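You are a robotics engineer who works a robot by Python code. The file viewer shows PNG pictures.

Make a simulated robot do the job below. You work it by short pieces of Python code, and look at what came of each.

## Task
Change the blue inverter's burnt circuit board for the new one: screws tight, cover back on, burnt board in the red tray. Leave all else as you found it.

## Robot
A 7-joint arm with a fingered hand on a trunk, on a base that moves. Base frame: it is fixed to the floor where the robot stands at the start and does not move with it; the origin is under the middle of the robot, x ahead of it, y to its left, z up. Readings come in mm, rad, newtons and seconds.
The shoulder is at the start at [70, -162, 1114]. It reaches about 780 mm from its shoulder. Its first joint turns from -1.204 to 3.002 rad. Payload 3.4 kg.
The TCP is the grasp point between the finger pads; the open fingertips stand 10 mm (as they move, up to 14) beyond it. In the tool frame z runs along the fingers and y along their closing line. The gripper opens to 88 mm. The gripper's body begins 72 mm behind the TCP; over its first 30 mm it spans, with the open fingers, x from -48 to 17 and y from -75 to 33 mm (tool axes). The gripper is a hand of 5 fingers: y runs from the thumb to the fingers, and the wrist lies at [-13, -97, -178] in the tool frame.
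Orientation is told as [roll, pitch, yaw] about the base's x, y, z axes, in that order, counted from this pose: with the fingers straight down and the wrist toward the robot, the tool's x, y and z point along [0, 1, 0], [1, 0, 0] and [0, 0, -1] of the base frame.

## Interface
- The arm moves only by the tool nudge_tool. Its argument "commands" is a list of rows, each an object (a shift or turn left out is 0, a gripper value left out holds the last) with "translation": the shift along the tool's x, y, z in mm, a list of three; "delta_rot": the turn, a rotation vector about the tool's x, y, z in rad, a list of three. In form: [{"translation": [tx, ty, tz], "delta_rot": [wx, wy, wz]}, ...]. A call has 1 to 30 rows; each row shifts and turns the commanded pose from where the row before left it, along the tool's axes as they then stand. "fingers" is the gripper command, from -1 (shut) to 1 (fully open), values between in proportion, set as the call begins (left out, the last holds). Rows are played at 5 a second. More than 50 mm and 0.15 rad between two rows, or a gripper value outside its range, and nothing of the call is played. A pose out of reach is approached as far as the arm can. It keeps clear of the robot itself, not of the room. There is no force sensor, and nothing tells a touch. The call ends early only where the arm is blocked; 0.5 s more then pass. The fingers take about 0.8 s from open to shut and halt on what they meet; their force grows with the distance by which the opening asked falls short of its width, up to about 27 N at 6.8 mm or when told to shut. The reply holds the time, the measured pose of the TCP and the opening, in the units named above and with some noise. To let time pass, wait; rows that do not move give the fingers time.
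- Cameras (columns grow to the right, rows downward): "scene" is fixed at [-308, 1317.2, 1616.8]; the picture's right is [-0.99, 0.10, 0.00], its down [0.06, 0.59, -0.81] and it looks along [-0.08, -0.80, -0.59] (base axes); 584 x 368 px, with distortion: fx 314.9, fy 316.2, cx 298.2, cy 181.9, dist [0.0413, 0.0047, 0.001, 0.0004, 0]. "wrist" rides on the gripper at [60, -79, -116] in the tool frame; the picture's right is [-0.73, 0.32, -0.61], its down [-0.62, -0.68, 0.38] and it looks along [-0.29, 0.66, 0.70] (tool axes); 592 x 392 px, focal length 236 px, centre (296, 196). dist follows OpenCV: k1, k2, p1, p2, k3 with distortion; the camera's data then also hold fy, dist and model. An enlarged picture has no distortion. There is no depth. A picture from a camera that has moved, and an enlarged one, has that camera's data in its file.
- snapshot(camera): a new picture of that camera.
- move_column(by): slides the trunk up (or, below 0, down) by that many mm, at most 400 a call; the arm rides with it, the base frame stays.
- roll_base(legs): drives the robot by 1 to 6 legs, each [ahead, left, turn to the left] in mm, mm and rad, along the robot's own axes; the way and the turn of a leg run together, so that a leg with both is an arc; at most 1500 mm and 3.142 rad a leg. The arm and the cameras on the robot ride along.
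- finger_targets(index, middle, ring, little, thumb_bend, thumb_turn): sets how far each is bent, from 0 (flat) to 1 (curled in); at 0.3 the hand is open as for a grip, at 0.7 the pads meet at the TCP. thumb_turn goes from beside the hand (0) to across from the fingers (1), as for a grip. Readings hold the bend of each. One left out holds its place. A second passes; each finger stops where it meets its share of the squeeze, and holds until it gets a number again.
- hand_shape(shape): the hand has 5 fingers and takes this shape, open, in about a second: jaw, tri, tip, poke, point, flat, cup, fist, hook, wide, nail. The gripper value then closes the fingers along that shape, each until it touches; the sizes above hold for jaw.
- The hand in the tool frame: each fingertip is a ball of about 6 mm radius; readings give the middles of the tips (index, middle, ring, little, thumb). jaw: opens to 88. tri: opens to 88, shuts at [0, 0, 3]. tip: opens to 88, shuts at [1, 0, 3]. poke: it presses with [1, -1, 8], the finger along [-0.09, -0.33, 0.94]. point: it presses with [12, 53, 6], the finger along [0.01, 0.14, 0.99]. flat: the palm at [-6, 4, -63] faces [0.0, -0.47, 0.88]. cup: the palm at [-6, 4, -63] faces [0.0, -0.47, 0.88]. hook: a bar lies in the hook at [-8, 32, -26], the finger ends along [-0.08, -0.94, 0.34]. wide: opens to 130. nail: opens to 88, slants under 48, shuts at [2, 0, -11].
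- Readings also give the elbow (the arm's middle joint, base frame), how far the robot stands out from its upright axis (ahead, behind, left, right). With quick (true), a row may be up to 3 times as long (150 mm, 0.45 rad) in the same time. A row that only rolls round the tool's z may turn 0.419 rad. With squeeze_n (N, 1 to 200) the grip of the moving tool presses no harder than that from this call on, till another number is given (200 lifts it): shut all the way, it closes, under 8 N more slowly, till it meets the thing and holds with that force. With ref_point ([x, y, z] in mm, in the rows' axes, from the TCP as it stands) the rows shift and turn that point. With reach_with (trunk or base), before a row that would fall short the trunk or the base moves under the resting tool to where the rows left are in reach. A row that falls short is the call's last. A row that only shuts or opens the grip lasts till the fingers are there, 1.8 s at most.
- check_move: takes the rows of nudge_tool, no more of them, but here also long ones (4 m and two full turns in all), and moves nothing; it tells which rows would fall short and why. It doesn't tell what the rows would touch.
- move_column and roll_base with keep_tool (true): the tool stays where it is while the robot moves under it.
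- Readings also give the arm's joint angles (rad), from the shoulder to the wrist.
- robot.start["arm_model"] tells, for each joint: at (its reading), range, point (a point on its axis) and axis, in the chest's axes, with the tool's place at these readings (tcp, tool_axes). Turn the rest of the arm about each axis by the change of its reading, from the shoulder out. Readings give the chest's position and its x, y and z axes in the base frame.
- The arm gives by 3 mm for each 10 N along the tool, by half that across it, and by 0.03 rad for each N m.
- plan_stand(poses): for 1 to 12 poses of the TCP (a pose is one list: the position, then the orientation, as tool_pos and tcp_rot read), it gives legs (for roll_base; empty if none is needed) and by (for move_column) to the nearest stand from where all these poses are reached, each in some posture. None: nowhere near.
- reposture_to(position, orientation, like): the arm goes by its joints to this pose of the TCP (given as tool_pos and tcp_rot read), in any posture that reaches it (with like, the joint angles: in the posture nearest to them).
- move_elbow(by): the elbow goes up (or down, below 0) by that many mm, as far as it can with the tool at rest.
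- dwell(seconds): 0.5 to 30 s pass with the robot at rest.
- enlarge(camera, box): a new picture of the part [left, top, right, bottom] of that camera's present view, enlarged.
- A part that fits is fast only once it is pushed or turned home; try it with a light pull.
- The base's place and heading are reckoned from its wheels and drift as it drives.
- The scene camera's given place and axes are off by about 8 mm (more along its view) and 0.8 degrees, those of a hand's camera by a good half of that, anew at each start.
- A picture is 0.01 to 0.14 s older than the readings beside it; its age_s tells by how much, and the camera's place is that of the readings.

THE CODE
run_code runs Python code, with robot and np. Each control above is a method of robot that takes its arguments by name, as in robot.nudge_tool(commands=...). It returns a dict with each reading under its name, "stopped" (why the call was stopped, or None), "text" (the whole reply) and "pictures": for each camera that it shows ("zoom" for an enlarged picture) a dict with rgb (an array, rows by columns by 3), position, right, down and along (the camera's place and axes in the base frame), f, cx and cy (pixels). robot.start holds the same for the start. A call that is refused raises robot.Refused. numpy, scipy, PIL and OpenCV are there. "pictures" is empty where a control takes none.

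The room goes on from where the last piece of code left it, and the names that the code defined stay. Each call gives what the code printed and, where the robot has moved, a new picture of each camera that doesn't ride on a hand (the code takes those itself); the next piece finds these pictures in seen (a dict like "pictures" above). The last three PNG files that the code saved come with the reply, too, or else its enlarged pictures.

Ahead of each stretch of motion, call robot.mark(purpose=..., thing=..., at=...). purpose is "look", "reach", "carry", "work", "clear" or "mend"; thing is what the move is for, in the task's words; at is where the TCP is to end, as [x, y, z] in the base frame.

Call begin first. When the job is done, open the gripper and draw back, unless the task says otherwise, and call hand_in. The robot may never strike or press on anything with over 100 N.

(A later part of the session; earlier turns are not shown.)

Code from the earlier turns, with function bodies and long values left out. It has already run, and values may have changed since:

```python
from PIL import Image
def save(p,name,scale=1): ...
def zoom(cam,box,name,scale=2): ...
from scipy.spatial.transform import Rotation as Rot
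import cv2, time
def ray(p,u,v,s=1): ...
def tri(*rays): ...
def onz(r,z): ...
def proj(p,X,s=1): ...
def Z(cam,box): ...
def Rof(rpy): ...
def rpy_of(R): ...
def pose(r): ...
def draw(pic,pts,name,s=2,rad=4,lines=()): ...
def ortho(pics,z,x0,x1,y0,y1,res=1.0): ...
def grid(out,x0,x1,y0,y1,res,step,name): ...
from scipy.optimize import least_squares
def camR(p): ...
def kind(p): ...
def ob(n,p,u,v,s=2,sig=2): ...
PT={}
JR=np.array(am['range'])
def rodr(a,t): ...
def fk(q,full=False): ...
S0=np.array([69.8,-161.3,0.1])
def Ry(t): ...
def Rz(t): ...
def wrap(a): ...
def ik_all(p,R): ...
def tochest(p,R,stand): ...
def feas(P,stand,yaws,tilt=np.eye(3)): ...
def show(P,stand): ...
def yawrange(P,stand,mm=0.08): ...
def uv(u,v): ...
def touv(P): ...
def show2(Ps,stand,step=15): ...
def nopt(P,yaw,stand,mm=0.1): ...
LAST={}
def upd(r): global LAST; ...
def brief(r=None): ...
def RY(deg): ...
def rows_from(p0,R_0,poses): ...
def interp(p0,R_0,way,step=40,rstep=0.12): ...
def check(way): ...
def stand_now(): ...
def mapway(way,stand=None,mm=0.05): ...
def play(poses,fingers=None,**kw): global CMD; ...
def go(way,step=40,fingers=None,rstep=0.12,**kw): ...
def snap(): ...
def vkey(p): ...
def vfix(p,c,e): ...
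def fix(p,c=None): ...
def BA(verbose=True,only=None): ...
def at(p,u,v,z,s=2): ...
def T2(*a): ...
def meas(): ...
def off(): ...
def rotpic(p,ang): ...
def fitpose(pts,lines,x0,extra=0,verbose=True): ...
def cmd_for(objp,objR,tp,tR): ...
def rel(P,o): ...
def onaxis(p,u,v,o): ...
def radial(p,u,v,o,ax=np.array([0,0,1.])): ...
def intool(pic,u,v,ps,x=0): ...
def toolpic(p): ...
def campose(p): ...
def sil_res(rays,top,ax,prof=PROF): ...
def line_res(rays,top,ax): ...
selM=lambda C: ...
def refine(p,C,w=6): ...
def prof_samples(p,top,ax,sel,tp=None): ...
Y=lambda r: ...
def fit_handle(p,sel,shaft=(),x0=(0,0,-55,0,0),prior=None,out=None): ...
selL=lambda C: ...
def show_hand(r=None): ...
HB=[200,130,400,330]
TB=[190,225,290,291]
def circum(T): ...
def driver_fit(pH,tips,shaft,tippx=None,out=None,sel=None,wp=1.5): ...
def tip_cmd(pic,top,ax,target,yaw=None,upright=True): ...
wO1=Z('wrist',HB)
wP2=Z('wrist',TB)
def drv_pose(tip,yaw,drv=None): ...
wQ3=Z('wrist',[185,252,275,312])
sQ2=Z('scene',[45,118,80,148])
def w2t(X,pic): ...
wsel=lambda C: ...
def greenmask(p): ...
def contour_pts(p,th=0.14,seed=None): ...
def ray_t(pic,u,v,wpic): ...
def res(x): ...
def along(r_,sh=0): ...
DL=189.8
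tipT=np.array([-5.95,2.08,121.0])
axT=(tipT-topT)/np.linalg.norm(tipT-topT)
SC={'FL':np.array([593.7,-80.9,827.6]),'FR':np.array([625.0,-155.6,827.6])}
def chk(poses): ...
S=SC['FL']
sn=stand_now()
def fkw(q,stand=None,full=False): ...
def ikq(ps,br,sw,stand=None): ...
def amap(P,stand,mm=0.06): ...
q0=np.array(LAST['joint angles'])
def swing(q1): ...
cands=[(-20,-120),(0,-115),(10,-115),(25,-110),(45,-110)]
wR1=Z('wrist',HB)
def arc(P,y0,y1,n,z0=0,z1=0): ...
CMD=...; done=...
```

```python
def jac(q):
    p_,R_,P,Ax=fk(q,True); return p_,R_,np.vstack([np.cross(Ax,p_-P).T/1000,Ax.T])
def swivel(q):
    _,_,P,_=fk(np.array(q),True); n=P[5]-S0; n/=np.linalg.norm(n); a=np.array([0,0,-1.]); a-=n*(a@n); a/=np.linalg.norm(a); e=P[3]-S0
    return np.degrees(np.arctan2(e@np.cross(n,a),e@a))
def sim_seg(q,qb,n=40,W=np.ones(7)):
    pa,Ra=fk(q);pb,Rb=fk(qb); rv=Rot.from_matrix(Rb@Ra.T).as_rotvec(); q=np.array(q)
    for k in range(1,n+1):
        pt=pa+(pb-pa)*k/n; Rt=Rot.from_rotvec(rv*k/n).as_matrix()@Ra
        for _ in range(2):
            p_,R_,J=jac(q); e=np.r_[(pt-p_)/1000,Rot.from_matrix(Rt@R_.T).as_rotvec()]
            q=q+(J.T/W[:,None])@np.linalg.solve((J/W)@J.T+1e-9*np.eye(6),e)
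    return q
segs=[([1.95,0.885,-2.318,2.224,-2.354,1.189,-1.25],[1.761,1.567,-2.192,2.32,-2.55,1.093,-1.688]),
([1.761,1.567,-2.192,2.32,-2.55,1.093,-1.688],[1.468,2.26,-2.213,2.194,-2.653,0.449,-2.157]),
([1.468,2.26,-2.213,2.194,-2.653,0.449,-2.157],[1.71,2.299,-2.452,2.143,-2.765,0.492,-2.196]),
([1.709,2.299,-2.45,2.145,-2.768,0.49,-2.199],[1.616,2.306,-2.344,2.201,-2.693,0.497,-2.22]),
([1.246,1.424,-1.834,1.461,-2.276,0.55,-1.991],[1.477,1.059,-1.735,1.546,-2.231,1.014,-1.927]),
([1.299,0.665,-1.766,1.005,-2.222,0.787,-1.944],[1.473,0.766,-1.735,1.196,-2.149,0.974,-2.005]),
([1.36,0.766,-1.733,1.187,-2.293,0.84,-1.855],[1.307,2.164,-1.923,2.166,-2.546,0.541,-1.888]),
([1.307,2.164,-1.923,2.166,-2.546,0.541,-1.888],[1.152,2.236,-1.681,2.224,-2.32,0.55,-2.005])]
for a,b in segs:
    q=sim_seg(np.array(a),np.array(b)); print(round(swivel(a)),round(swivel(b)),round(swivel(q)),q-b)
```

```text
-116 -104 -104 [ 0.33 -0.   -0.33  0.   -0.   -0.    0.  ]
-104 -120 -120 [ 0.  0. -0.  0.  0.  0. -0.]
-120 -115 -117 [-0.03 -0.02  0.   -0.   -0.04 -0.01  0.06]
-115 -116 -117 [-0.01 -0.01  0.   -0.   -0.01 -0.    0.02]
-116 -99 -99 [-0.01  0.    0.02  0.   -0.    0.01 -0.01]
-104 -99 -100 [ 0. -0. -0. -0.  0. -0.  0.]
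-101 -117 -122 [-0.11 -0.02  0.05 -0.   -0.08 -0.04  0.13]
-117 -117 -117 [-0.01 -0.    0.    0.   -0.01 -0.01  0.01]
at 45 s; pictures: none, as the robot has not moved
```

```python
def step_ik(q,pt,Rt,it=3,lam=1e-5,mg=0.02):
    for _ in range(it):
        p_,R_,J=jac(q); e=np.r_[(pt-p_)/1000,Rot.from_matrix(Rt@R_.T).as_rotvec()]
        free=np.ones(7,bool); dq=np.zeros(7)
        for _2 in range(4):
            Jf=J[:,free]; dq[free]=Jf.T@np.linalg.solve(Jf@Jf.T+lam*np.eye(6),e-J[:,~free]@dq[~free])
            bad=free&((q+dq<JR[:,0]+mg)|(q+dq>JR[:,1]-mg))
            if not bad.any(): break
            dq[bad]=(np.clip(q+dq,JR[:,0]+mg,JR[:,1]-mg)-q)[bad]; free&=~bad
        q=q+dq*min(1,0.3/(abs(dq).max()+1e-9))
    p_,R_=fk(q); return q,max(np.linalg.norm(pt-p_),100*np.linalg.norm(Rot.from_matrix(Rt@R_.T).as_rotvec()))
def sim(q,poses,stand=None,sub=3):
    stand=stand or stand_now(); q=np.array(q,float); Q=[];E=[]; pa,Ra=fk(q)
    for ps in poses:
        pb,Rb=tochest(*ps,stand); rv=Rot.from_matrix(Rb@Ra.T).as_rotvec()
        for k in range(1,sub+1): q,e=step_ik(q,pa+(pb-pa)*k/sub,Rot.from_rotvec(rv*k/sub).as_matrix()@Ra,it=2)
        Q.append(q);E.append(e); pa,Ra=pb,Rb
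    return np.array(Q),np.array(E)
def rep(Q,E,lab,every=3):
    for i in range(0,len(Q),every):
        print(f'{lab[i]:6.0f}',Q[i],'sw %4.0f'%swivel(Q[i]),'m %.2f'%np.minimum(Q[i]-JR[:,0],JR[:,1]-Q[i]).min(),'dq %.2f'%(abs(Q[min(i+1,len(Q)-1)]-Q[i]).max()),'e %.1f'%E[i])
q0=np.array(LAST['joint angles'])
for h in (1302,1230):
    st_=(sn[0],sn[1],sn[2],h); print(h)
    Q,E=sim(q0,[drv_pose(S+[0,0,z],10) for z in np.linspace(120+h-1302,40,8)],st_)
    yy=np.arange(2.5,-400,-7.5); Q,E=sim(Q[-1],[drv_pose(S+[0,0,40],y) for y in yy],st_); rep(Q,E,yy)
```

```text
1302
     2 [ 1.39  2.1  -2.03  2.12 -2.58  0.64 -1.75] sw -117 m 0.28 dq 0.14 e 0.0
   -20 [ 1.54  2.05 -2.11  2.2  -2.64  1.04 -1.38] sw -111 m 0.22 dq 0.12 e 0.0
   -42 [ 1.64  1.94 -2.17  2.21 -2.56  1.37 -1.02] sw -108 m 0.04 dq 0.25 e 0.0
   -65 [ 0.53  1.76 -1.24  2.14 -2.28  1.39 -0.48] sw -124 m 0.02 dq 0.36 e 0.0
   -88 [-0.26  1.8  -0.49  2.02 -1.96  1.39 -0.19] sw -130 m 0.02 dq 0.13 e 0.0
  -110 [-0.56  1.84 -0.2   1.85 -1.65  1.39 -0.02] sw -132 m 0.02 dq 0.10 e 0.0
  -132 [-0.71  1.87 -0.08  1.68 -1.36  1.39  0.11] sw -135 m 0.02 dq 0.09 e 0.0
  -155 [-0.79  1.88 -0.04  1.51 -1.09  1.39  0.24] sw -138 m 0.02 dq 0.09 e 0.0
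  -178 [-0.8   1.86 -0.06  1.37 -0.85  1.39  0.38] sw -140 m 0.02 dq 0.06 e 0.0
  -200 [-0.7   1.79 -0.15  1.29 -0.69  1.38  0.58] sw -138 m 0.03 dq 0.08 e 0.0
  -222 [-0.46  1.78 -0.46  1.28 -0.46  1.26  0.75] sw -142 m 0.15 dq 0.11 e 0.0
  -245 [-0.31  1.84 -0.77  1.35 -0.13  1.07  0.83] sw -152 m 0.34 dq 0.11 e 0.0
  -268 [-0.18  1.91 -1.02  1.48  0.19  0.86  0.88] sw -159 m 0.55 dq 0.10 e 0.0
  -290 [-0.03  1.96 -1.22  1.64  0.51  0.63  0.89] sw -162 m 0.61 dq 0.11 e 0.0
  -312 [ 0.23  1.99 -1.41  1.82  0.87  0.34  0.8 ] sw -157 m 0.58 dq 0.18 e 0.0
  -335 [ 1.22  2.08 -1.95  1.99  1.02 -0.28  0.69] sw -124 m 0.49 dq 0.19 e 0.0
  -358 [ 1.62  2.16 -2.12  2.12  0.66 -0.73  1.18] sw -107 m 0.39 dq 0.14 e 0.0
  -380 [ 1.79  2.14 -2.23  2.2   0.52 -1.12  1.59] sw -100 m 0.29 dq 0.13 e 0.0
1230
     2 [ 1.15  2.2  -1.66  2.22 -2.29  0.67 -1.89] sw -116 m 0.29 dq 0.15 e 0.0
   -20 [ 1.26  2.13 -1.69  2.3  -2.4   1.07 -1.46] sw -110 m 0.21 dq 0.13 e 0.0
   -42 [ 1.21  2.   -1.61  2.31 -2.34  1.39 -1.06] sw -109 m 0.02 dq 0.30 e 0.0
   -65 [ 0.41  1.96 -0.98  2.24 -2.09  1.39 -0.56] sw -125 m 0.02 dq 0.18 e 0.0
   -88 [-0.02  2.   -0.62  2.11 -1.79  1.39 -0.27] sw -132 m 0.02 dq 0.10 e 0.0
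  -110 [-0.25  2.03 -0.44  1.94 -1.48  1.39 -0.1 ] sw -137 m 0.02 dq 0.10 e 0.0
  -132 [-0.39  2.06 -0.37  1.77 -1.19  1.39  0.04] sw -141 m 0.02 dq 0.10 e 0.0
  -155 [-0.48  2.08 -0.38  1.6  -0.9   1.39  0.15] sw -146 m 0.02 dq 0.09 e 0.0
  -178 [-0.51  2.08 -0.44  1.46 -0.63  1.39  0.27] sw -151 m 0.02 dq 0.08 e 0.0
  -200 [-0.46  2.04 -0.54  1.39 -0.42  1.38  0.46] sw -152 m 0.03 dq 0.07 e 0.0
  -222 [-0.34  2.03 -0.71  1.38 -0.22  1.3   0.64] sw -155 m 0.11 dq 0.07 e 0.0
  -245 [-0.22  2.05 -0.91  1.44  0.01  1.15  0.79] sw -158 m 0.26 dq 0.08 e 0.0
  -268 [-0.1   2.1  -1.09  1.57  0.24  0.96  0.91] sw -162 m 0.46 dq 0.08 e 0.0
  -290 [ 0.02  2.16 -1.23  1.73  0.48  0.71  0.99] sw -163 m 0.41 dq 0.09 e 0.0
  -312 [ 0.17  2.2  -1.33  1.91  0.73  0.42  1.03] sw -159 m 0.36 dq 0.12 e 0.0
  -335 [ 0.56  2.21 -1.47  2.08  0.95 -0.05  1.02] sw -142 m 0.36 dq 0.21 e 0.0
  -358 [ 1.    2.19 -1.6   2.22  0.79 -0.59  1.36] sw -122 m 0.29 dq 0.14 e 0.0
  -380 [ 1.11  2.12 -1.61  2.3   0.73 -1.01  1.76] sw -115 m 0.21 dq 0.13 e 0.0
at 45 s; pictures: none, as the robot has not moved
```

```python
def cyc(q,P,y0,y1,st_,n=3,verbose=False):
    yy=np.linspace(y0,y1,int(abs(y1-y0)/7.5)+1); out=[]
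    for c in range(n):
        Q,E=sim(q,[drv_pose(P,y) for y in yy],st_,sub=2); Q2,E2=sim(Q[-1],[drv_pose(P+[0,0,10],y) for y in yy[::-1]],st_,sub=2); q=Q2[-1]
        out.append((round(float(max(E.max(),E2.max())),1),round(float(abs(np.diff(Q,axis=0)).max()),2),round(float(abs(np.diff(Q2,axis=0)).max()),2)))
    if verbose: rep(Q,E,yy)
    return out,q
def moveq(q,a,b,st_,n=10):
    Q,E=sim(q,[drv_pose(np.array(a[0])+(np.array(b[0])-a[0])*k/n,a[1]+(b[1]-a[1])*k/n) for k in range(1,n+1)],st_); return Q[-1],E.max()
QA={}
for h in (1302,1260,1220):
    st_=(sn[0],sn[1],sn[2],h); print('h',h)
    Q,E=sim(q0,[drv_pose(S+[0,0,z],10) for z in np.linspace(120+h-1302,40,8)],st_)
    Q,E=sim(Q[-1],[drv_pose(S+[0,0,40],y) for y in np.arange(2.5,-340,-7.5)],st_); qa=Q[-1]; QA[h]=qa
    for k,rs in (('FL',[(-45,135),(-20,160),(-22,248),(22,292)]),('FR',[(-80,100),(-67,113),(-90,90)]),('NL',[(22,202),(45,225),(22,292),(0,270)])):
        for y0,y1 in rs:
            q,e=moveq(qa,(S+[0,0,40],22.5),(SC[k]+[0,0,40],y0),st_); q,e2=moveq(q,(SC[k]+[0,0,40],y0),(SC[k],y0),st_,4)
            print(k,y0,y1,'%.1f'%max(e,e2),cyc(q,SC[k],y0,y1,st_,2)[0])
```

```text
h 1302
FL -45 135 0.0 [(0.0, 0.14, 0.14), (0.0, 0.13, 0.13)]
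FL -20 160 0.0 [(10.4, 0.9, 0.54), (10.4, 0.72, 0.54)]
FL -22 248 0.0 [(34.9, 1.2, 0.62), (34.9, 0.89, 0.62)]
FL 22 292 0.0 [(60.5, 1.2, 0.38), (60.5, 1.2, 0.38)]
FR -80 100 0.0 [(0.0, 0.13, 0.13), (0.0, 0.19, 0.14)]
FR -67 113 0.0 [(0.5, 0.18, 0.13), (0.0, 0.16, 0.14)]
FR -90 90 0.0 [(0.1, 0.24, 0.15), (0.1, 0.3, 0.15)]
NL 22 202 0.0 [(0.0, 0.16, 0.16), (0.0, 0.15, 0.15)]
NL 45 225 0.0 [(0.0, 0.13, 0.12), (0.0, 0.13, 0.11)]
NL 22 292 0.0 [(0.0, 0.16, 0.16), (0.0, 0.15, 0.15)]
NL 0 270 0.0 [(0.0, 0.14, 0.14), (0.0, 0.14, 0.14)]
h 1260
FL -45 135 0.0 [(0.0, 0.14, 0.14), (0.0, 0.14, 0.14)]
FL -20 160 0.0 [(0.1, 0.38, 0.37), (0.0, 0.36, 0.37)]
FL -22 248 0.0 [(0.0, 0.4, 0.34), (0.1, 0.42, 0.34)]
FL 22 292 0.0 [(0.1, 0.31, 0.38), (0.1, 0.49, 0.47)]
FR -80 100 0.0 [(0.0, 0.13, 0.13), (0.0, 0.13, 0.13)]
FR -67 113 0.0 [(16.4, 0.59, 0.55), (18.6, 0.32, 0.29)]
FR -90 90 0.0 [(0.0, 0.13, 0.14), (0.0, 0.19, 0.24)]
NL 22 202 0.0 [(0.0, 0.14, 0.15), (0.0, 0.14, 0.14)]
NL 45 225 0.0 [(0.0, 0.1, 0.1), (0.0, 0.1, 0.1)]
NL 22 292 0.0 [(11.8, 0.14, 0.15), (11.8, 0.14, 0.14)]
NL 0 270 0.0 [(0.0, 0.14, 0.14), (0.0, 0.14, 0.14)]
h 1220
FL -45 135 0.0 [(0.0, 0.15, 0.15), (0.0, 0.14, 0.15)]
FL -20 160 0.0 [(0.0, 0.2, 0.2), (0.0, 0.21, 0.2)]
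FL -22 248 0.0 [(0.0, 0.2, 0.23), (0.0, 0.23, 0.23)]
FL 22 292 0.0 [(0.0, 0.22, 0.25), (0.0, 0.24, 0.29)]
FR -80 100 0.0 [(0.0, 0.12, 0.12), (0.0, 0.12, 0.12)]
FR -67 113 0.0 [(12.1, 0.68, 0.55), (24.6, 0.54, 0.37)]
FR -90 90 0.0 [(0.0, 0.12, 0.12), (0.0, 0.13, 0.14)]
NL 22 202 5.6 [(0.0, 0.12, 0.12), (0.0, 0.12, 0.12)]
NL 45 225 0.0 [(0.0, 0.11, 0.11), (0.0, 0.11, 0.11)]
NL 22 292 5.6 [(30.4, 0.13, 0.14), (30.4, 0.13, 0.13)]
NL 0 270 0.0 [(8.1, 0.13, 0.14), (8.1, 0.14, 0.14)]
at 45 s; pictures: none, as the robot has not moved
```

```python
n=42
wind=[drv_pose(S+[0,0,120-95*(k/n)],10-347.5*k/n) for k in range(1,n+1)]
Q,E=sim(q0,wind); rep(Q,E,[10-347.5*k/n for k in range(1,n+1)])
print(np.array([fkw(q,full=True)[2][3] for q in Q[::4]]).round())
chk(wind[1::2]+arc(S,22.5,135,6))
tp=toolpic(wO1); c=onz(ray(tp,779,223,2),-54)
for uvp in ((753,210),(783,201)):
    e=onz(ray(tp,*uvp,2),-54)-c; print(e,np.degrees(np.arctan2(e[1],e[0])))
zs=PT['ob_sFR'][2]
for cpx,arms in (((228,409),[(259,416),(236,379),(198,402),(220,440)]),((988,638),[(1012,648),(993,609),(968,631),(985,670)])):
    print([np.degrees(np.arctan2(*(at(wQ3,*a,zs)-at(wQ3,*cpx,zs))[1::-1])).round() for a in arms])
```

```text
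2 [ 1.16  2.21 -1.65  2.23 -2.27  0.69 -1.9 ] sw -115 m 0.28 dq 0.18 e 0.0
   -23 [ 1.27  2.11 -1.69  2.31 -2.41  1.12 -1.41] sw -109 m 0.20 dq 0.14 e 0.0
   -48 [ 1.03  1.96 -1.5   2.29 -2.32  1.39 -0.91] sw -114 m 0.02 dq 0.32 e 0.0
   -73 [ 0.21  1.93 -0.84  2.19 -2.03  1.39 -0.42] sw -128 m 0.02 dq 0.17 e 0.0
   -98 [-0.19  1.96 -0.5   2.02 -1.7   1.39 -0.16] sw -133 m 0.02 dq 0.11 e 0.0
  -122 [-0.42  1.97 -0.33  1.82 -1.39  1.39  0.02] sw -137 m 0.02 dq 0.10 e 0.0
  -147 [-0.56  1.97 -0.26  1.62 -1.09  1.39  0.16] sw -140 m 0.02 dq 0.09 e 0.0
  -172 [-0.63  1.95 -0.25  1.45 -0.82  1.39  0.31] sw -143 m 0.02 dq 0.07 e 0.0
  -197 [-0.58  1.88 -0.32  1.34 -0.62  1.38  0.52] sw -143 m 0.04 dq 0.07 e 0.0
  -222 [-0.42  1.85 -0.54  1.31 -0.39  1.27  0.71] sw -146 m 0.15 dq 0.10 e 0.0
  -246 [-0.28  1.88 -0.82  1.38 -0.08  1.07  0.83] sw -154 m 0.35 dq 0.11 e 0.0
  -271 [-0.14  1.92 -1.06  1.51  0.25  0.83  0.89] sw -160 m 0.59 dq 0.11 e 0.0
  -296 [ 0.03  1.96 -1.27  1.69  0.6   0.55  0.88] sw -161 m 0.61 dq 0.13 e 0.0
  -321 [ 0.48  1.97 -1.57  1.87  1.07  0.18  0.64] sw -150 m 0.60 dq 0.61 e 0.0
[[ 322. -263. 1365.]
 [ 358. -255. 1332.]
 [ 434. -195. 1385.]
 [ 475. -143. 1399.]
 [ 494. -118. 1391.]
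 [ 502. -111. 1377.]
 [ 496. -129. 1358.]
 [ 484. -148. 1359.]
 [ 471. -159. 1378.]
 [ 451. -175. 1393.]
 [ 372. -247. 1344.]]
every row is in reach
[ 4.42 -1.79  0.  ] -22.01508085066326
[0.37 4.05 0.  ] 84.80070968119817
[np.float64(-63.0), np.float64(28.0), np.float64(116.0), np.float64(-151.0)]
[np.float64(-72.0), np.float64(25.0), np.float64(111.0), np.float64(-150.0)]
at 45 s; pictures: scene
```

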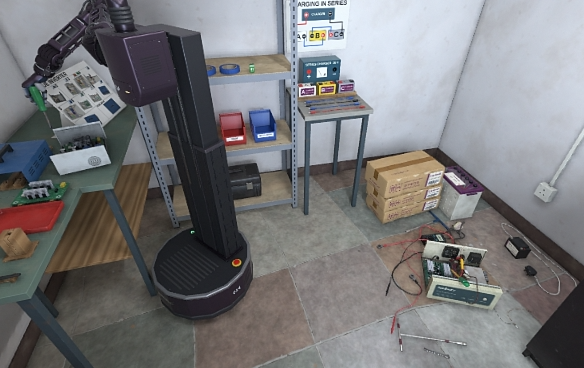

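```python
yy=np.r_[np.linspace(10,-305,39)[1:],np.linspace(-305,-350,9)[1:]]
wind=[drv_pose(S+[0,0,120-80*(10-y)/360],y) for y in yy]+[drv_pose(S+[0,0,z],10) for z in (32,25)]
Q,E=sim(q0,wind); print(Q[29],Q[-1],abs(np.diff(Q,axis=0)).max(1).round(2))
r=play(wind[:30]); show_hand()
wS0=Z('wrist',[130,215,330,347]); save(wS0,'z3.png',2)
if abs(np.array(r['joint angles'])-Q[29]).max()<0.5 and not r['stopped']:
    r=play(wind[30:]); show_hand()
wS1=Z('wrist',HB); save(wS1,'z1.png',2)
TB=[182,232,282,298]
wS2=Z('wrist',TB); save(wS2,'z2.png',2)
```

```text
[-0.29  1.9  -0.77  1.37 -0.16  1.15  0.79] [ 1.51  2.11 -2.13  2.06  0.65 -0.55  1.14] [0.18 0.16 0.15 0.14 0.14 0.29 0.32 0.27 0.21 0.16 0.13 0.11 0.11 0.11 0.1  0.1  0.1  0.1  0.1  0.09 0.09 0.08 0.07 0.07 0.07 0.08 0.09 0.09 0.1  0.1  0.1
 0.1  0.1  0.11 0.11 0.11 0.12 0.09 0.1  0.16 0.26 0.3  0.19 0.13 0.12 0.04 0.04]
Traceback (most recent call last):
  File "code67", line 5, in <module>
    r=play(wind[:30]); show_hand()
  File "code16", line 9, in play
    r=upd(robot.nudge_tool(**a))
          ~~~~~~~~~~~~~~~~^^^^^
Refused: row 1 steps farther than a row can; nothing moved
at 45 s; pictures: scene
```

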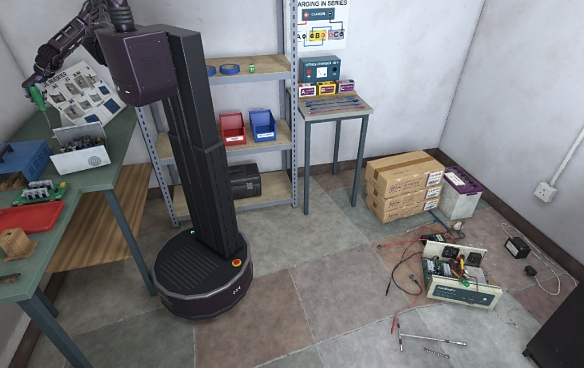

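```python
wind=interp(*CMD,wind,step=45,rstep=0.148)
Q,E=sim(q0,wind); print(len(wind))
r=play(wind[:30]); show_hand(); print(Q[29])
wS0=Z('wrist',[130,215,330,347]); save(wS0,'z3.png',2)
if abs(np.array(r['joint angles'])-Q[29]).max()<0.5 and not r['stopped']:
    r=play(wind[30:]); show_hand()
wS1=Z('wrist',HB); save(wS1,'z1.png',2)
TB=[182,232,282,298]
wS2=Z('wrist',TB); save(wS2,'z2.png',2)
```

```text
49
t 51.8 pos [598.9, -78.2, 1012.0] err [ 2.86  1.08 -3.31] [ 0.02 -0.46 -0.03] w 10.0 q [-0.499, 1.962, -0.654, 1.344, -0.105, 1.18, 0.641] h 1301.3
 bend [0.65, 0.7, 0.7, 0.7, 0.63, 1.0] tips [[5.6, 10.4, 3.0], [-8.8, 6.3, 2.9], [-24.2, 5.2, -0.1], [-36.1, 6.8, -10.6], [-3.2, -15.0, 2.1]] w 10.0
[-0.34  1.89 -0.68  1.34 -0.26  1.21  0.75]
t 56.2 pos [597.2, -83.0, 971.8] err [ 3.25  0.73 -1.93] [ 0.02 -0.3  -0.23] w 10.8 q [-0.012, 1.983, -1.267, 2.044, 2.601, 0.496, -0.311] h 1303.6
 bend [0.65, 0.7, 0.7, 0.7, 0.62, 1.0] tips [[5.6, 10.4, 3.0], [-8.8, 6.3, 2.9], [-24.2, 5.2, -0.1], [-36.1, 6.8, -10.6], [-3.2, -15.0, 2.1]] w 10.8
at 56 s; pictures: scene, z3.png, z1.png, z2.png
```

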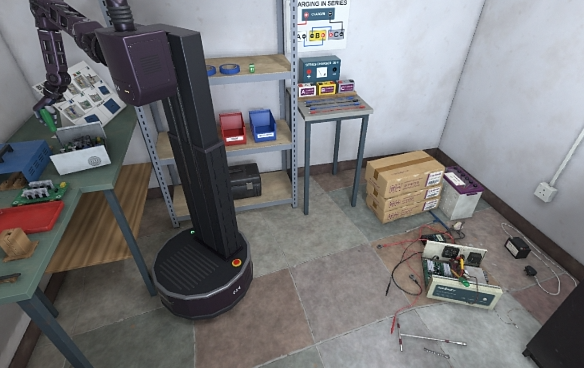

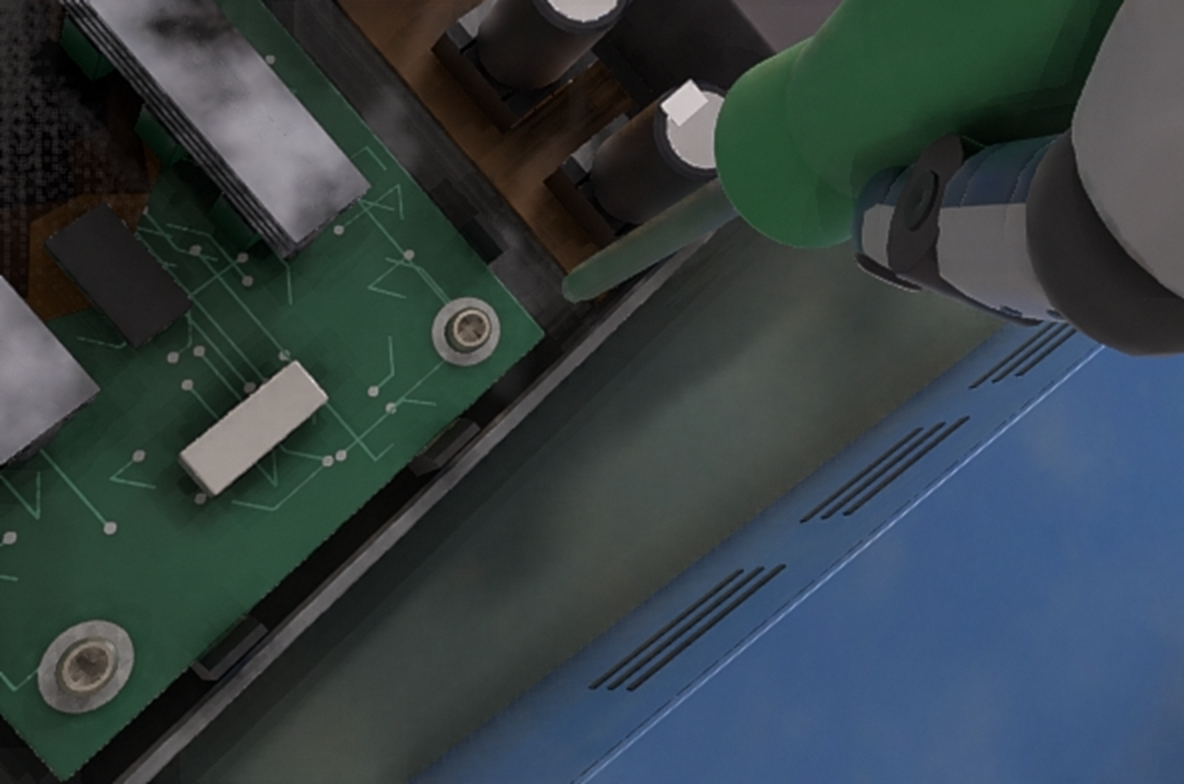

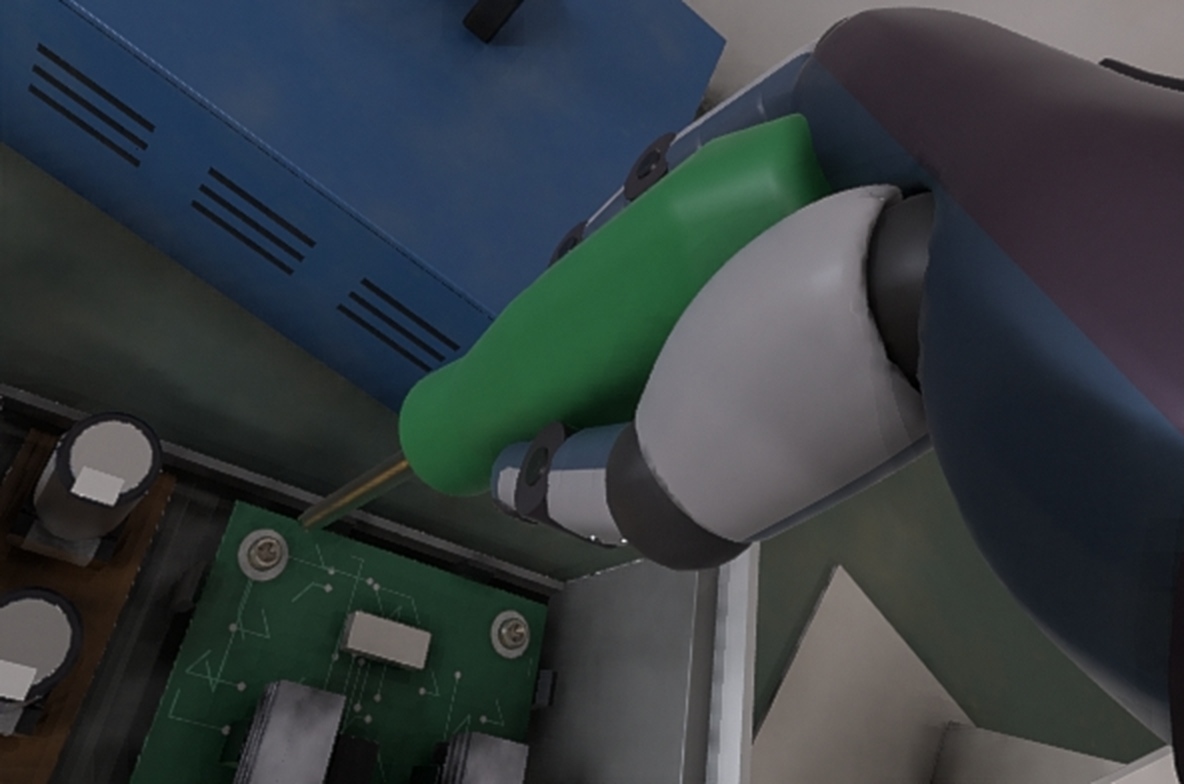

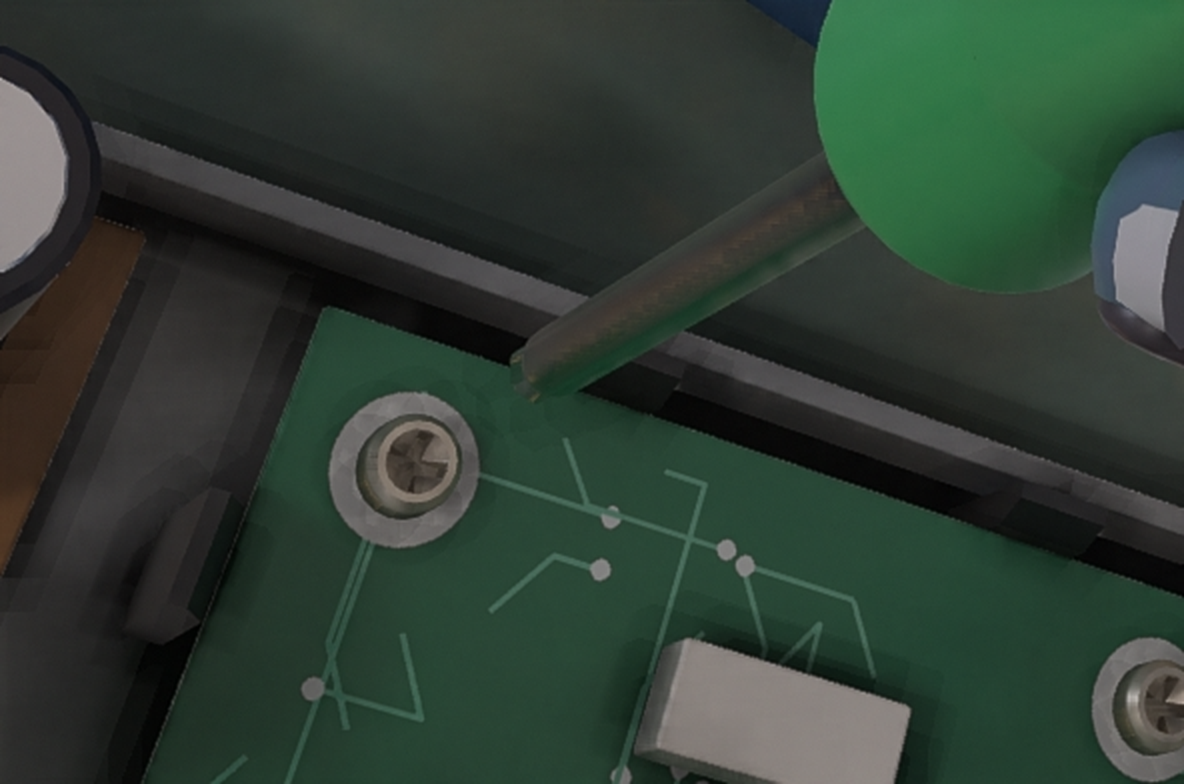

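```python
for n,lst in {'ob_pFL':[(wQ3,215,417),(wS0,466,331),(wS2,404,469)],'ob_sFL':[(wQ3,228,409),(wS0,470,327),(wS2,418,460)],
 'ob_pFR':[(wS0,86,667),(wS1,510,635)],'ob_sFR':[(wS0,88,665)],'ob_cFL':[(wQ3,141,254),(wS0,543,333),(wS2,327,306)],'ob_cFR':[(wS0,63,781),(wS1,548,604)],
 'ob_v1':[(wQ3,412,516),(wS0,373,391),(wS2,600,570)],'ob_v2':[(wQ3,424,461),(wS0,391,408),(wS2,611,517)],'ob_v3':[(wQ3,540,493),(wS0,341,455),(wS2,726,550)],
 'ob_v4':[(wQ3,560,510),(wS0,328,461),(wS2,745,566)],'ob_v5':[(wQ3,119,639),(wS0,408,255),(wS2,313,688)],'leg':[(wS1,838,565)]}.items():
    for a in lst: ob(n,*a,sig=1.5)
BA(True,only=['ob_'])
for p_ in (wQ3,wS0,wS2): print(campose(p_)[0]-0)
```

```text
scene [ 3.92 -1.29 26.75] [-0.25  0.6   0.06] wrist [ 3.45  4.92 -7.42] [-0.21 -0.53 -0.14] sd [0.8  0.79 1.3 ] [0.11 0.13 0.11]
 view [  54.3  338.  1363.1] [ 0.05 -0.28 -0.1 ] [-0.02  0.01 -0.01]
 view [ 167.6  181.1 1176.6] [-1.79 -1.37 -0.4 ] [-0.06 -0.    0.09]
 view [ 436.4  304.3 1171.3] [0.85 0.34 0.17] [ 0.03 -0.05 -0.  ]
 view [ 437.2  -66.7 1079.9] [ 0.11 -0.51  0.44] [-0.02 -0.01 -0.02]
 view [ 482.5  152.  1137.5] [-0.23 -0.09 -0.38] [ 0.04  0.02 -0.01]
 view [ 503.  -46. 1134.] [-1.26 -0.22 -0.39] [-0.04  0.07  0.03]
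 view [ 512.4  -47.9 1091.7] [ 0.05  0.72 -0.13] [ 0.03 -0.01  0.01]
 view [ 607.8 -170.5 1132.5] [-0.09 -0.24  0.13] [-0.01  0.01 -0.01]
 view [ 630.2  285.1 1151.1] [0.05 0.35 0.32] [ 0.01 -0.01  0.01]
 view [ 662.1   81.7 1031.1] [ 0.08 -0.07  0.04] [-0. -0. -0.]
ob_cFL [598.99 -64.74 825.11] [0.6, 1.3, 0.5]
ob_cFR [ 639.74 -161.51  824.84] [0.5, 0.2, 0.2, 1.7]
ob_pFL [592.68 -80.22 825.2 ] [0.1, 0.2, 0.2]
ob_pFR [ 624.27 -155.22  824.98] [0.5, 0.7, 0.5, 0.6]
ob_sFL [592.69 -80.26 829.31] [0.3, 0.7, 0.5]
ob_sFR [ 624.27 -155.06  828.42] [1.2, 1.1, 0.6]
ob_v1 [ 597.6  -100.61  825.42] [0.2, 0.4, 0.1]
ob_v2 [602.   -98.24 825.3 ] [0.3, 0.3, 0.5]
ob_v3 [ 606.95 -109.16  825.34] [0.4, 0.4, 0.4]
ob_v4 [ 607.03 -111.69  825.36] [0.4, 0.8, 0.1]
ob_v5 [573.78 -86.93 825.18] [0.0, 0.0, 0.0]
[ 595.39  -83.69 1018.5 ]
[ 599.59  -77.84 1011.49]
[597.64 -85.91 970.93]
at 56 s; pictures: none, as the robot has not moved
```

```python
X,e=T2((wQ3,557,156),(sQ2,459,520)); tq_=w2t(X,wQ3); print('tip tool',tq_,e)
TD=np.linalg.norm(tq_-toolpic(wQ3)['position']); print('tip distance from camera',TD)
SC['FL']=PT['ob_sFL'].copy(); SC['FR']=np.r_[PT['ob_pFR'][:2],829.2]
u_=(SC['FL']-SC['FR'])/np.linalg.norm(SC['FL']-SC['FR']); SC['NL']=SC['FL']-136*np.array([u_[1],-u_[0],0]); S=SC['FL']
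def tip_world(pic,u,v):
    o,d=ray(fix(pic),u,v,2); return o+d*TD
def tip_tool(pic,u,v):
    o,d=ray(toolpic(pic),u,v,2); return o+d*TD
print(tip_tool(wS2,534,372),tip_world(wS2,534,372),at(wS2,418,460,S[2]))
tipT=tip_tool(wS2,534,372); topT=tipT-axT*DL; DRV=[topT,axT]
dv=at(wS2,418,460,S[2])+[0,0,3]-tip_world(wS2,534,372); print(dv)
r=go([(CMD[0]+dv*[1,1,0.7],CMD[1],9),(CMD[0]+dv,CMD[1],4)])
ZB=[205,245,255,278]
wT=Z('wrist',TB); save(wT,'z1.png',2)
draw(fix(wT),[S,S+[0,0,3],S-[0,0,4.1]],'z1.png',rad=2)
```

```text
tip tool [ -4.82   1.43 120.36] [0.3, 0.3]
tip distance from camera 264.3092866964449
[ -4.18   2.11 120.27] [597.85 -80.63 850.51] [592.76 -80.23 829.31]
[ -5.09   0.4  -18.2 ]
t 57.3 pos [592.3, -82.9, 952.5] err [ 3.44  0.43 -3.03] [ 0.02 -0.3  -0.23] w 11.3 q [-0.03, 1.923, -1.269, 2.023, 2.599, 0.534, -0.328] h 1303.6
at 57 s; pictures: scene, z1.png
```

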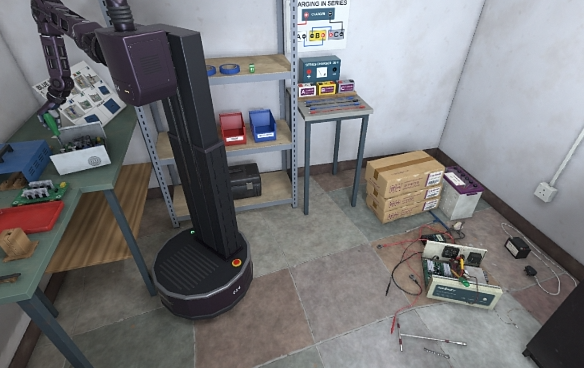

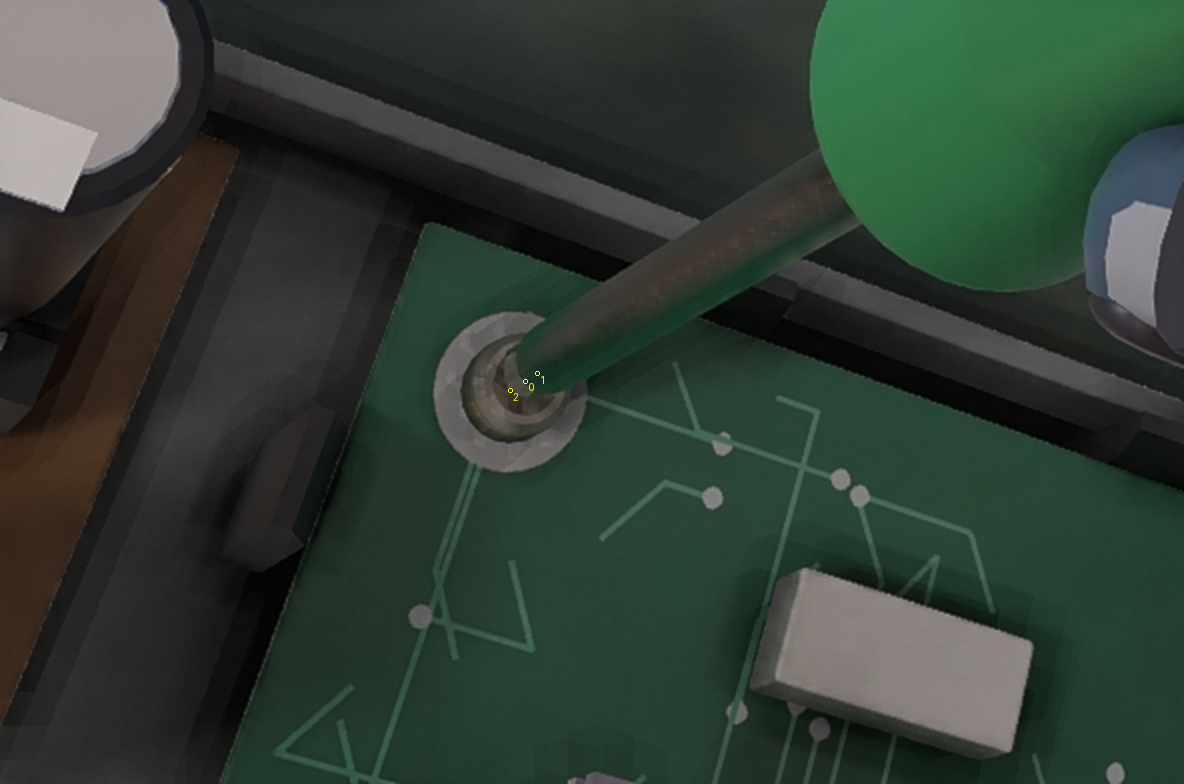

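```python
def up2(p): return cv2.resize(np.asarray(p['rgb']).astype(np.float32),None,fx=2,fy=2,interpolation=cv2.INTER_CUBIC)
def circle_fit(pic,C,Rr,sign=1,skip=None,w=14,chan='pad'):
    """find the picture offset of a level circle (centre C, radius Rr); returns centre px, scale"""
    f_=fix(pic); a=cv2.GaussianBlur(up2(pic),(0,0),1.2)
    ch=(a[...,0]+a[...,2])/2 if chan=='pad' else a.mean(2)
    th=np.linspace(0,2*np.pi,90,endpoint=False); P=np.array([proj(f_,C+Rr*np.array([np.cos(t),np.sin(t),0]),2) for t in th]); c0=proj(f_,C,2)
    N=P-c0; N/=np.linalg.norm(N,axis=1)[:,None]
    keep=np.ones(len(P),bool) if skip is None else ~skip(P,c0)
    P,N=P[keep],N[keep]
    def samp(Pp): return cv2.remap(ch,Pp[...,0].astype(np.float32),Pp[...,1].astype(np.float32),cv2.INTER_LINEAR)
    def score(o,s_): 
        Pp=(c0+(P-c0)*s_)[None]+o[:,None,:]; return sign*np.clip(samp(Pp-2*N)-samp(Pp+2*N),-40,40).mean(1)
    g=np.arange(-w,w+1,1.); O=np.array([(x,y) for x in g for y in g]); o=O[score(O,1.).argmax()]
    g=np.arange(-1.5,1.51,0.25); O=o+np.array([(x,y) for x in g for y in g]); best=max(((score(O,s_).max(),s_,O[score(O,s_).argmax()]) for s_ in np.arange(0.95,1.051,0.005)),key=lambda t:t[0])
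    return c0+best[2],best[1],best[0]
def shaft_skip(P,c0):
    d=np.array([0.86,-0.51]); e=P-c0; return (e@d>0)&(abs(e@[0.51,0.86])<45)
def ferrule(pic):
    """centre of the ferrule's end in a TB picture"""
    C,g=refine(pic,contour_pts(pic,seed=(1000,120))); m=(C[:,0]<1040)&(C[:,1]>40)&(g>2)&~((C[:,1]>140)&(C[:,1]<240)&(C[:,0]<880)); C=C[m]
    s=least_squares(lambda x:np.hypot(C[:,0]-x[0],(C[:,1]-x[1])*0.93)-x[2],[1000,90,190],loss='cauchy',f_scale=3); return s.x
def state(name=None,P=None):
    P=S if P is None else P
    p=Z('wrist',TB); c,s_,sc_=circle_fit(p,np.r_[P[:2],825.2],7.0,skip=shaft_skip,w=30)
    print(' cam-TCP',campose(p)[0],'pad px',c,'scale %.3f'%s_,'score %.0f'%sc_,'pad',at(p,*c,825.2)[:2],'ferrule',ferrule(p),'tips',[LAST['fingertips'][i][:2] for i in (0,1,4)])
    if name: save(p,name,2)
    return p
robot.mark(purpose='work',thing='far left screw',at=(CMD[0]-[0,0,8]).tolist())
state()
dv=np.r_[(at(wT,526,382,S[2])-tip_world(wT,531,371))[:2],0]; print(dv)
r=go([(CMD[0]+dv+[0,0,-4],CMD[1],2)]); wT1=state('z1.png')
r=go([(CMD[0]+[0,0,-2.5],CMD[1],2)]); wT2=state('z2.png')
```

```text
cam-TCP [593.1  -84.68 950.31] pad px [510.58 390.67] scale 0.990 score 39 pad [592.71 -80.27] ferrule [1006.07   79.69  196.74] tips [[5.6, 10.4], [-8.8, 6.3], [-3.2, -15.0]]
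[-0.75 -0.37  0.  ]
t 58.1 pos [589.1, -82.6, 949.8] err [ 0.99  1.11 -1.73] [ 0.04 -0.41 -0.23] w 11.4 q [-0.031, 1.916, -1.272, 2.023, 2.597, 0.543, -0.33] h 1303.6
 cam-TCP [591.53 -84.09 950.13] pad px [527.9  374.64] scale 1.000 score 39 pad [593.23 -80.11] ferrule [1007.2    79.85  196.28] tips [[5.6, 10.4], [-8.8, 6.3], [-3.2, -15.0]]
t 58.7 pos [588.9, -82.8, 949.4] err [0.79 0.91 0.37] [ 0.07 -0.58 -0.23] w 11.5 q [-0.031, 1.913, -1.274, 2.019, 2.594, 0.545, -0.328] h 1304.2
 cam-TCP [589.79 -85.93 949.16] pad px [527.51 372.34] scale 0.995 score 39 pad [591.48 -81.56] ferrule [1009.42   77.05  197.06] tips [[5.6, 10.4], [-8.8, 6.3], [-3.2, -15.0]]
at 59 s; pictures: scene, z1.png, z2.png
```

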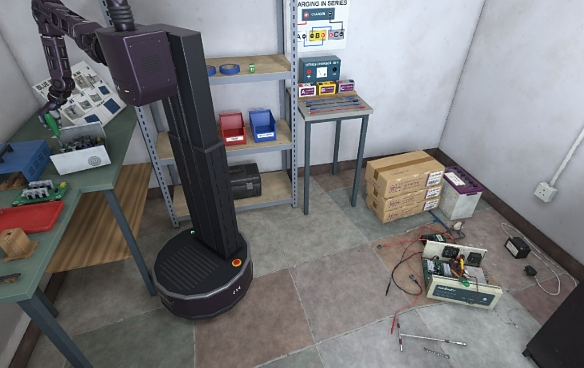

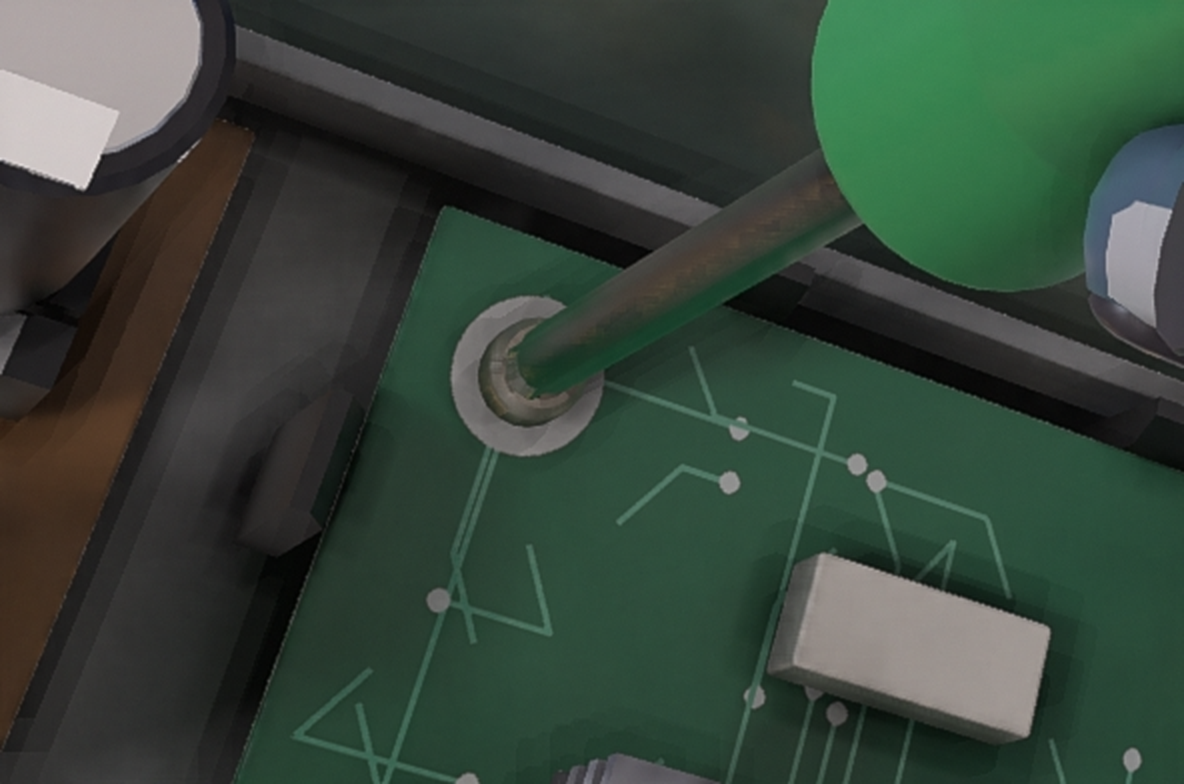

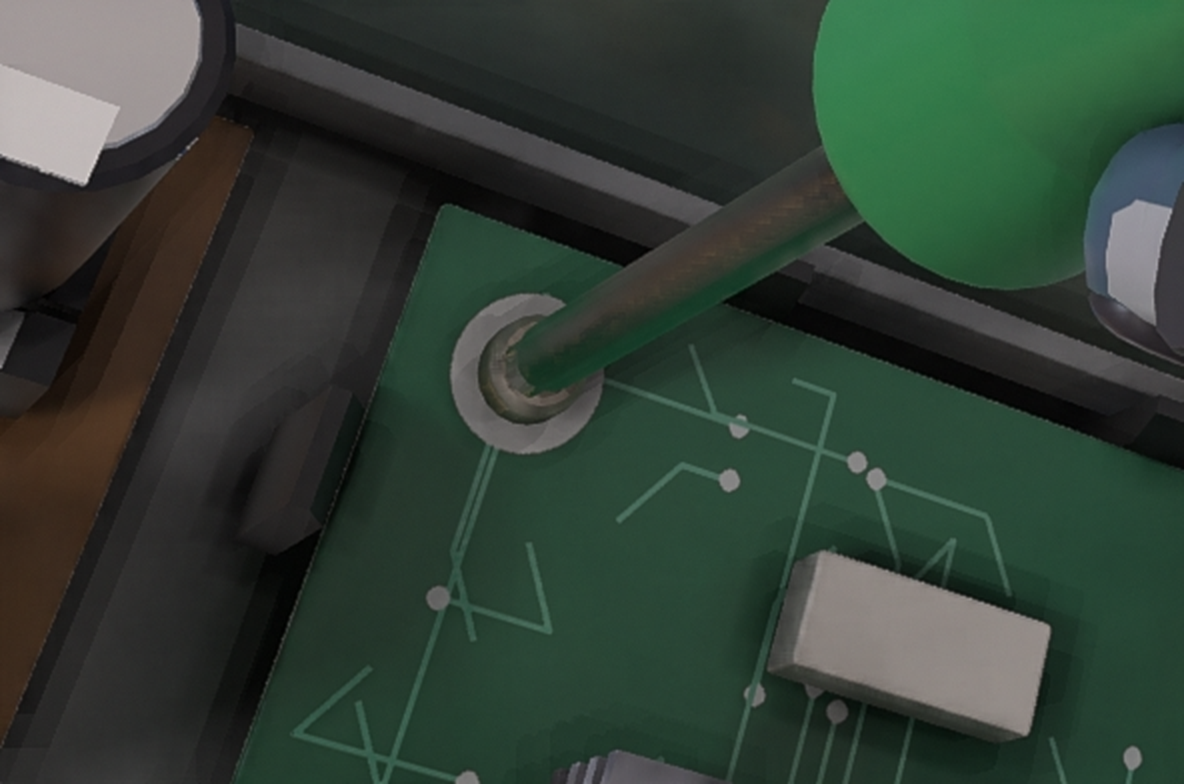

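```python
def crop(p,c,h=70,k=6,gain=1.8):
    a=up2(p); x,y=int(c[0]),int(c[1]); b=a[max(0,y-h):y+h,max(0,x-h):x+h]
    b=cv2.resize(b,None,fx=k/2,fy=k/2,interpolation=cv2.INTER_CUBIC); return np.clip(b*gain,0,255).astype(np.uint8)
def avg(cam,box,n=8):
    ps=[Z(cam,box) for _ in range(n)]; q=dict(ps[-1]); q['rgb']=np.mean([np.asarray(p['rgb'],np.float32) for p in ps],0); return q
wT3=avg('wrist',TB)
row1=np.hstack([crop(wT3,(530,370)),crop(wT,(525,378)),crop(wS2,(418,460))])
row2=np.hstack([crop(wQ3,(557,156)),crop(wP2,(437,521)),crop(sQ2,(450,500),gain=1.5)])
Image.fromarray(np.vstack([row1,row2])).save('z1.png')
```

```text
at 59 s; pictures: z1.png
```

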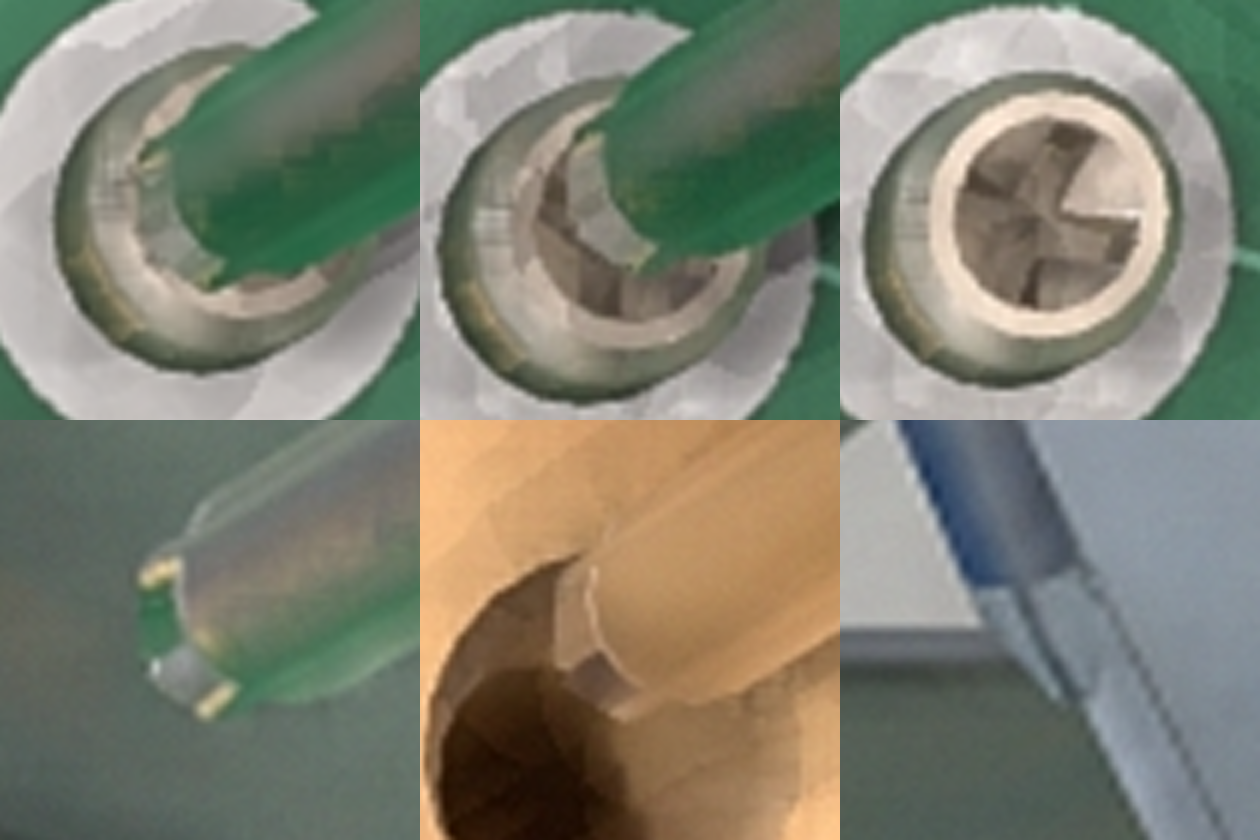

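```python
X,e=T2((wQ3,535.4,166.9),(sQ2,460,522)); tq_=w2t(X,wQ3); TD=np.linalg.norm(tq_-toolpic(wQ3)['position']); print(tq_,e,TD)
def rel_tip(pic,tippx,padpx,zpad=825.2):
    """tip minus pad centre (world axes), both from one picture"""
    return tip_world(pic,*tippx)-at(pic,*padpx,zpad)
print(rel_tip(wT,(506,382.5),(510.6,390.7)),rel_tip(wT1,(506,382.5),(527.9,374.6)),rel_tip(wT2,(507.5,380.5),(527.5,372.3)))
tipT=tip_tool(wT,506,382.5); print(tipT)
topT=np.array([8.5,-1.3,-69.0]); axT=(tipT-topT)/np.linalg.norm(tipT-topT); DL=np.linalg.norm(tipT-topT); DRV=[topT,axT]; print(np.degrees(axT),DL)
e=rel_tip(wT1,(506,382.5),(527.9,374.6))
robot.mark(purpose='mend',thing='far left screw',at=(CMD[0]+[3,-1,0]).tolist())
c0=CMD[0].copy()
r=go([(c0+[0,0,6.5],CMD[1],7),(c0+[-e[0],-e[1],6.5],CMD[1],4)]); wU=state()
Image.fromarray(crop(wU,(520,378),h=90)).save('z1.png')
```

```text
[ -3.67   0.35 120.36] [0.3, 0.3] 263.6935153376133
[-1.4   1.29  4.54] [-3.4   1.51  4.36] [-2.98  1.26  3.45]
[ -2.63   0.17 120.68]
[-3.36  0.44 57.2 ] 190.0157312005404
t 59.5 pos [593.9, -85.9, 953.4] err [ 2.39 -0.68 -2.13] [-0.02 -0.36 -0.23] w 11.5 q [-0.026, 1.925, -1.272, 2.014, 2.588, 0.524, -0.316] h 1304.3
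 cam-TCP [594.83 -87.36 952.46] pad px [476.22 392.94] scale 0.995 score 39 pad [593.13 -81.03] ferrule [1004.65   81.1   196.4 ] tips [[5.6, 10.4], [-8.8, 6.3], [-3.2, -15.0]]
at 60 s; pictures: scene, z1.png
```

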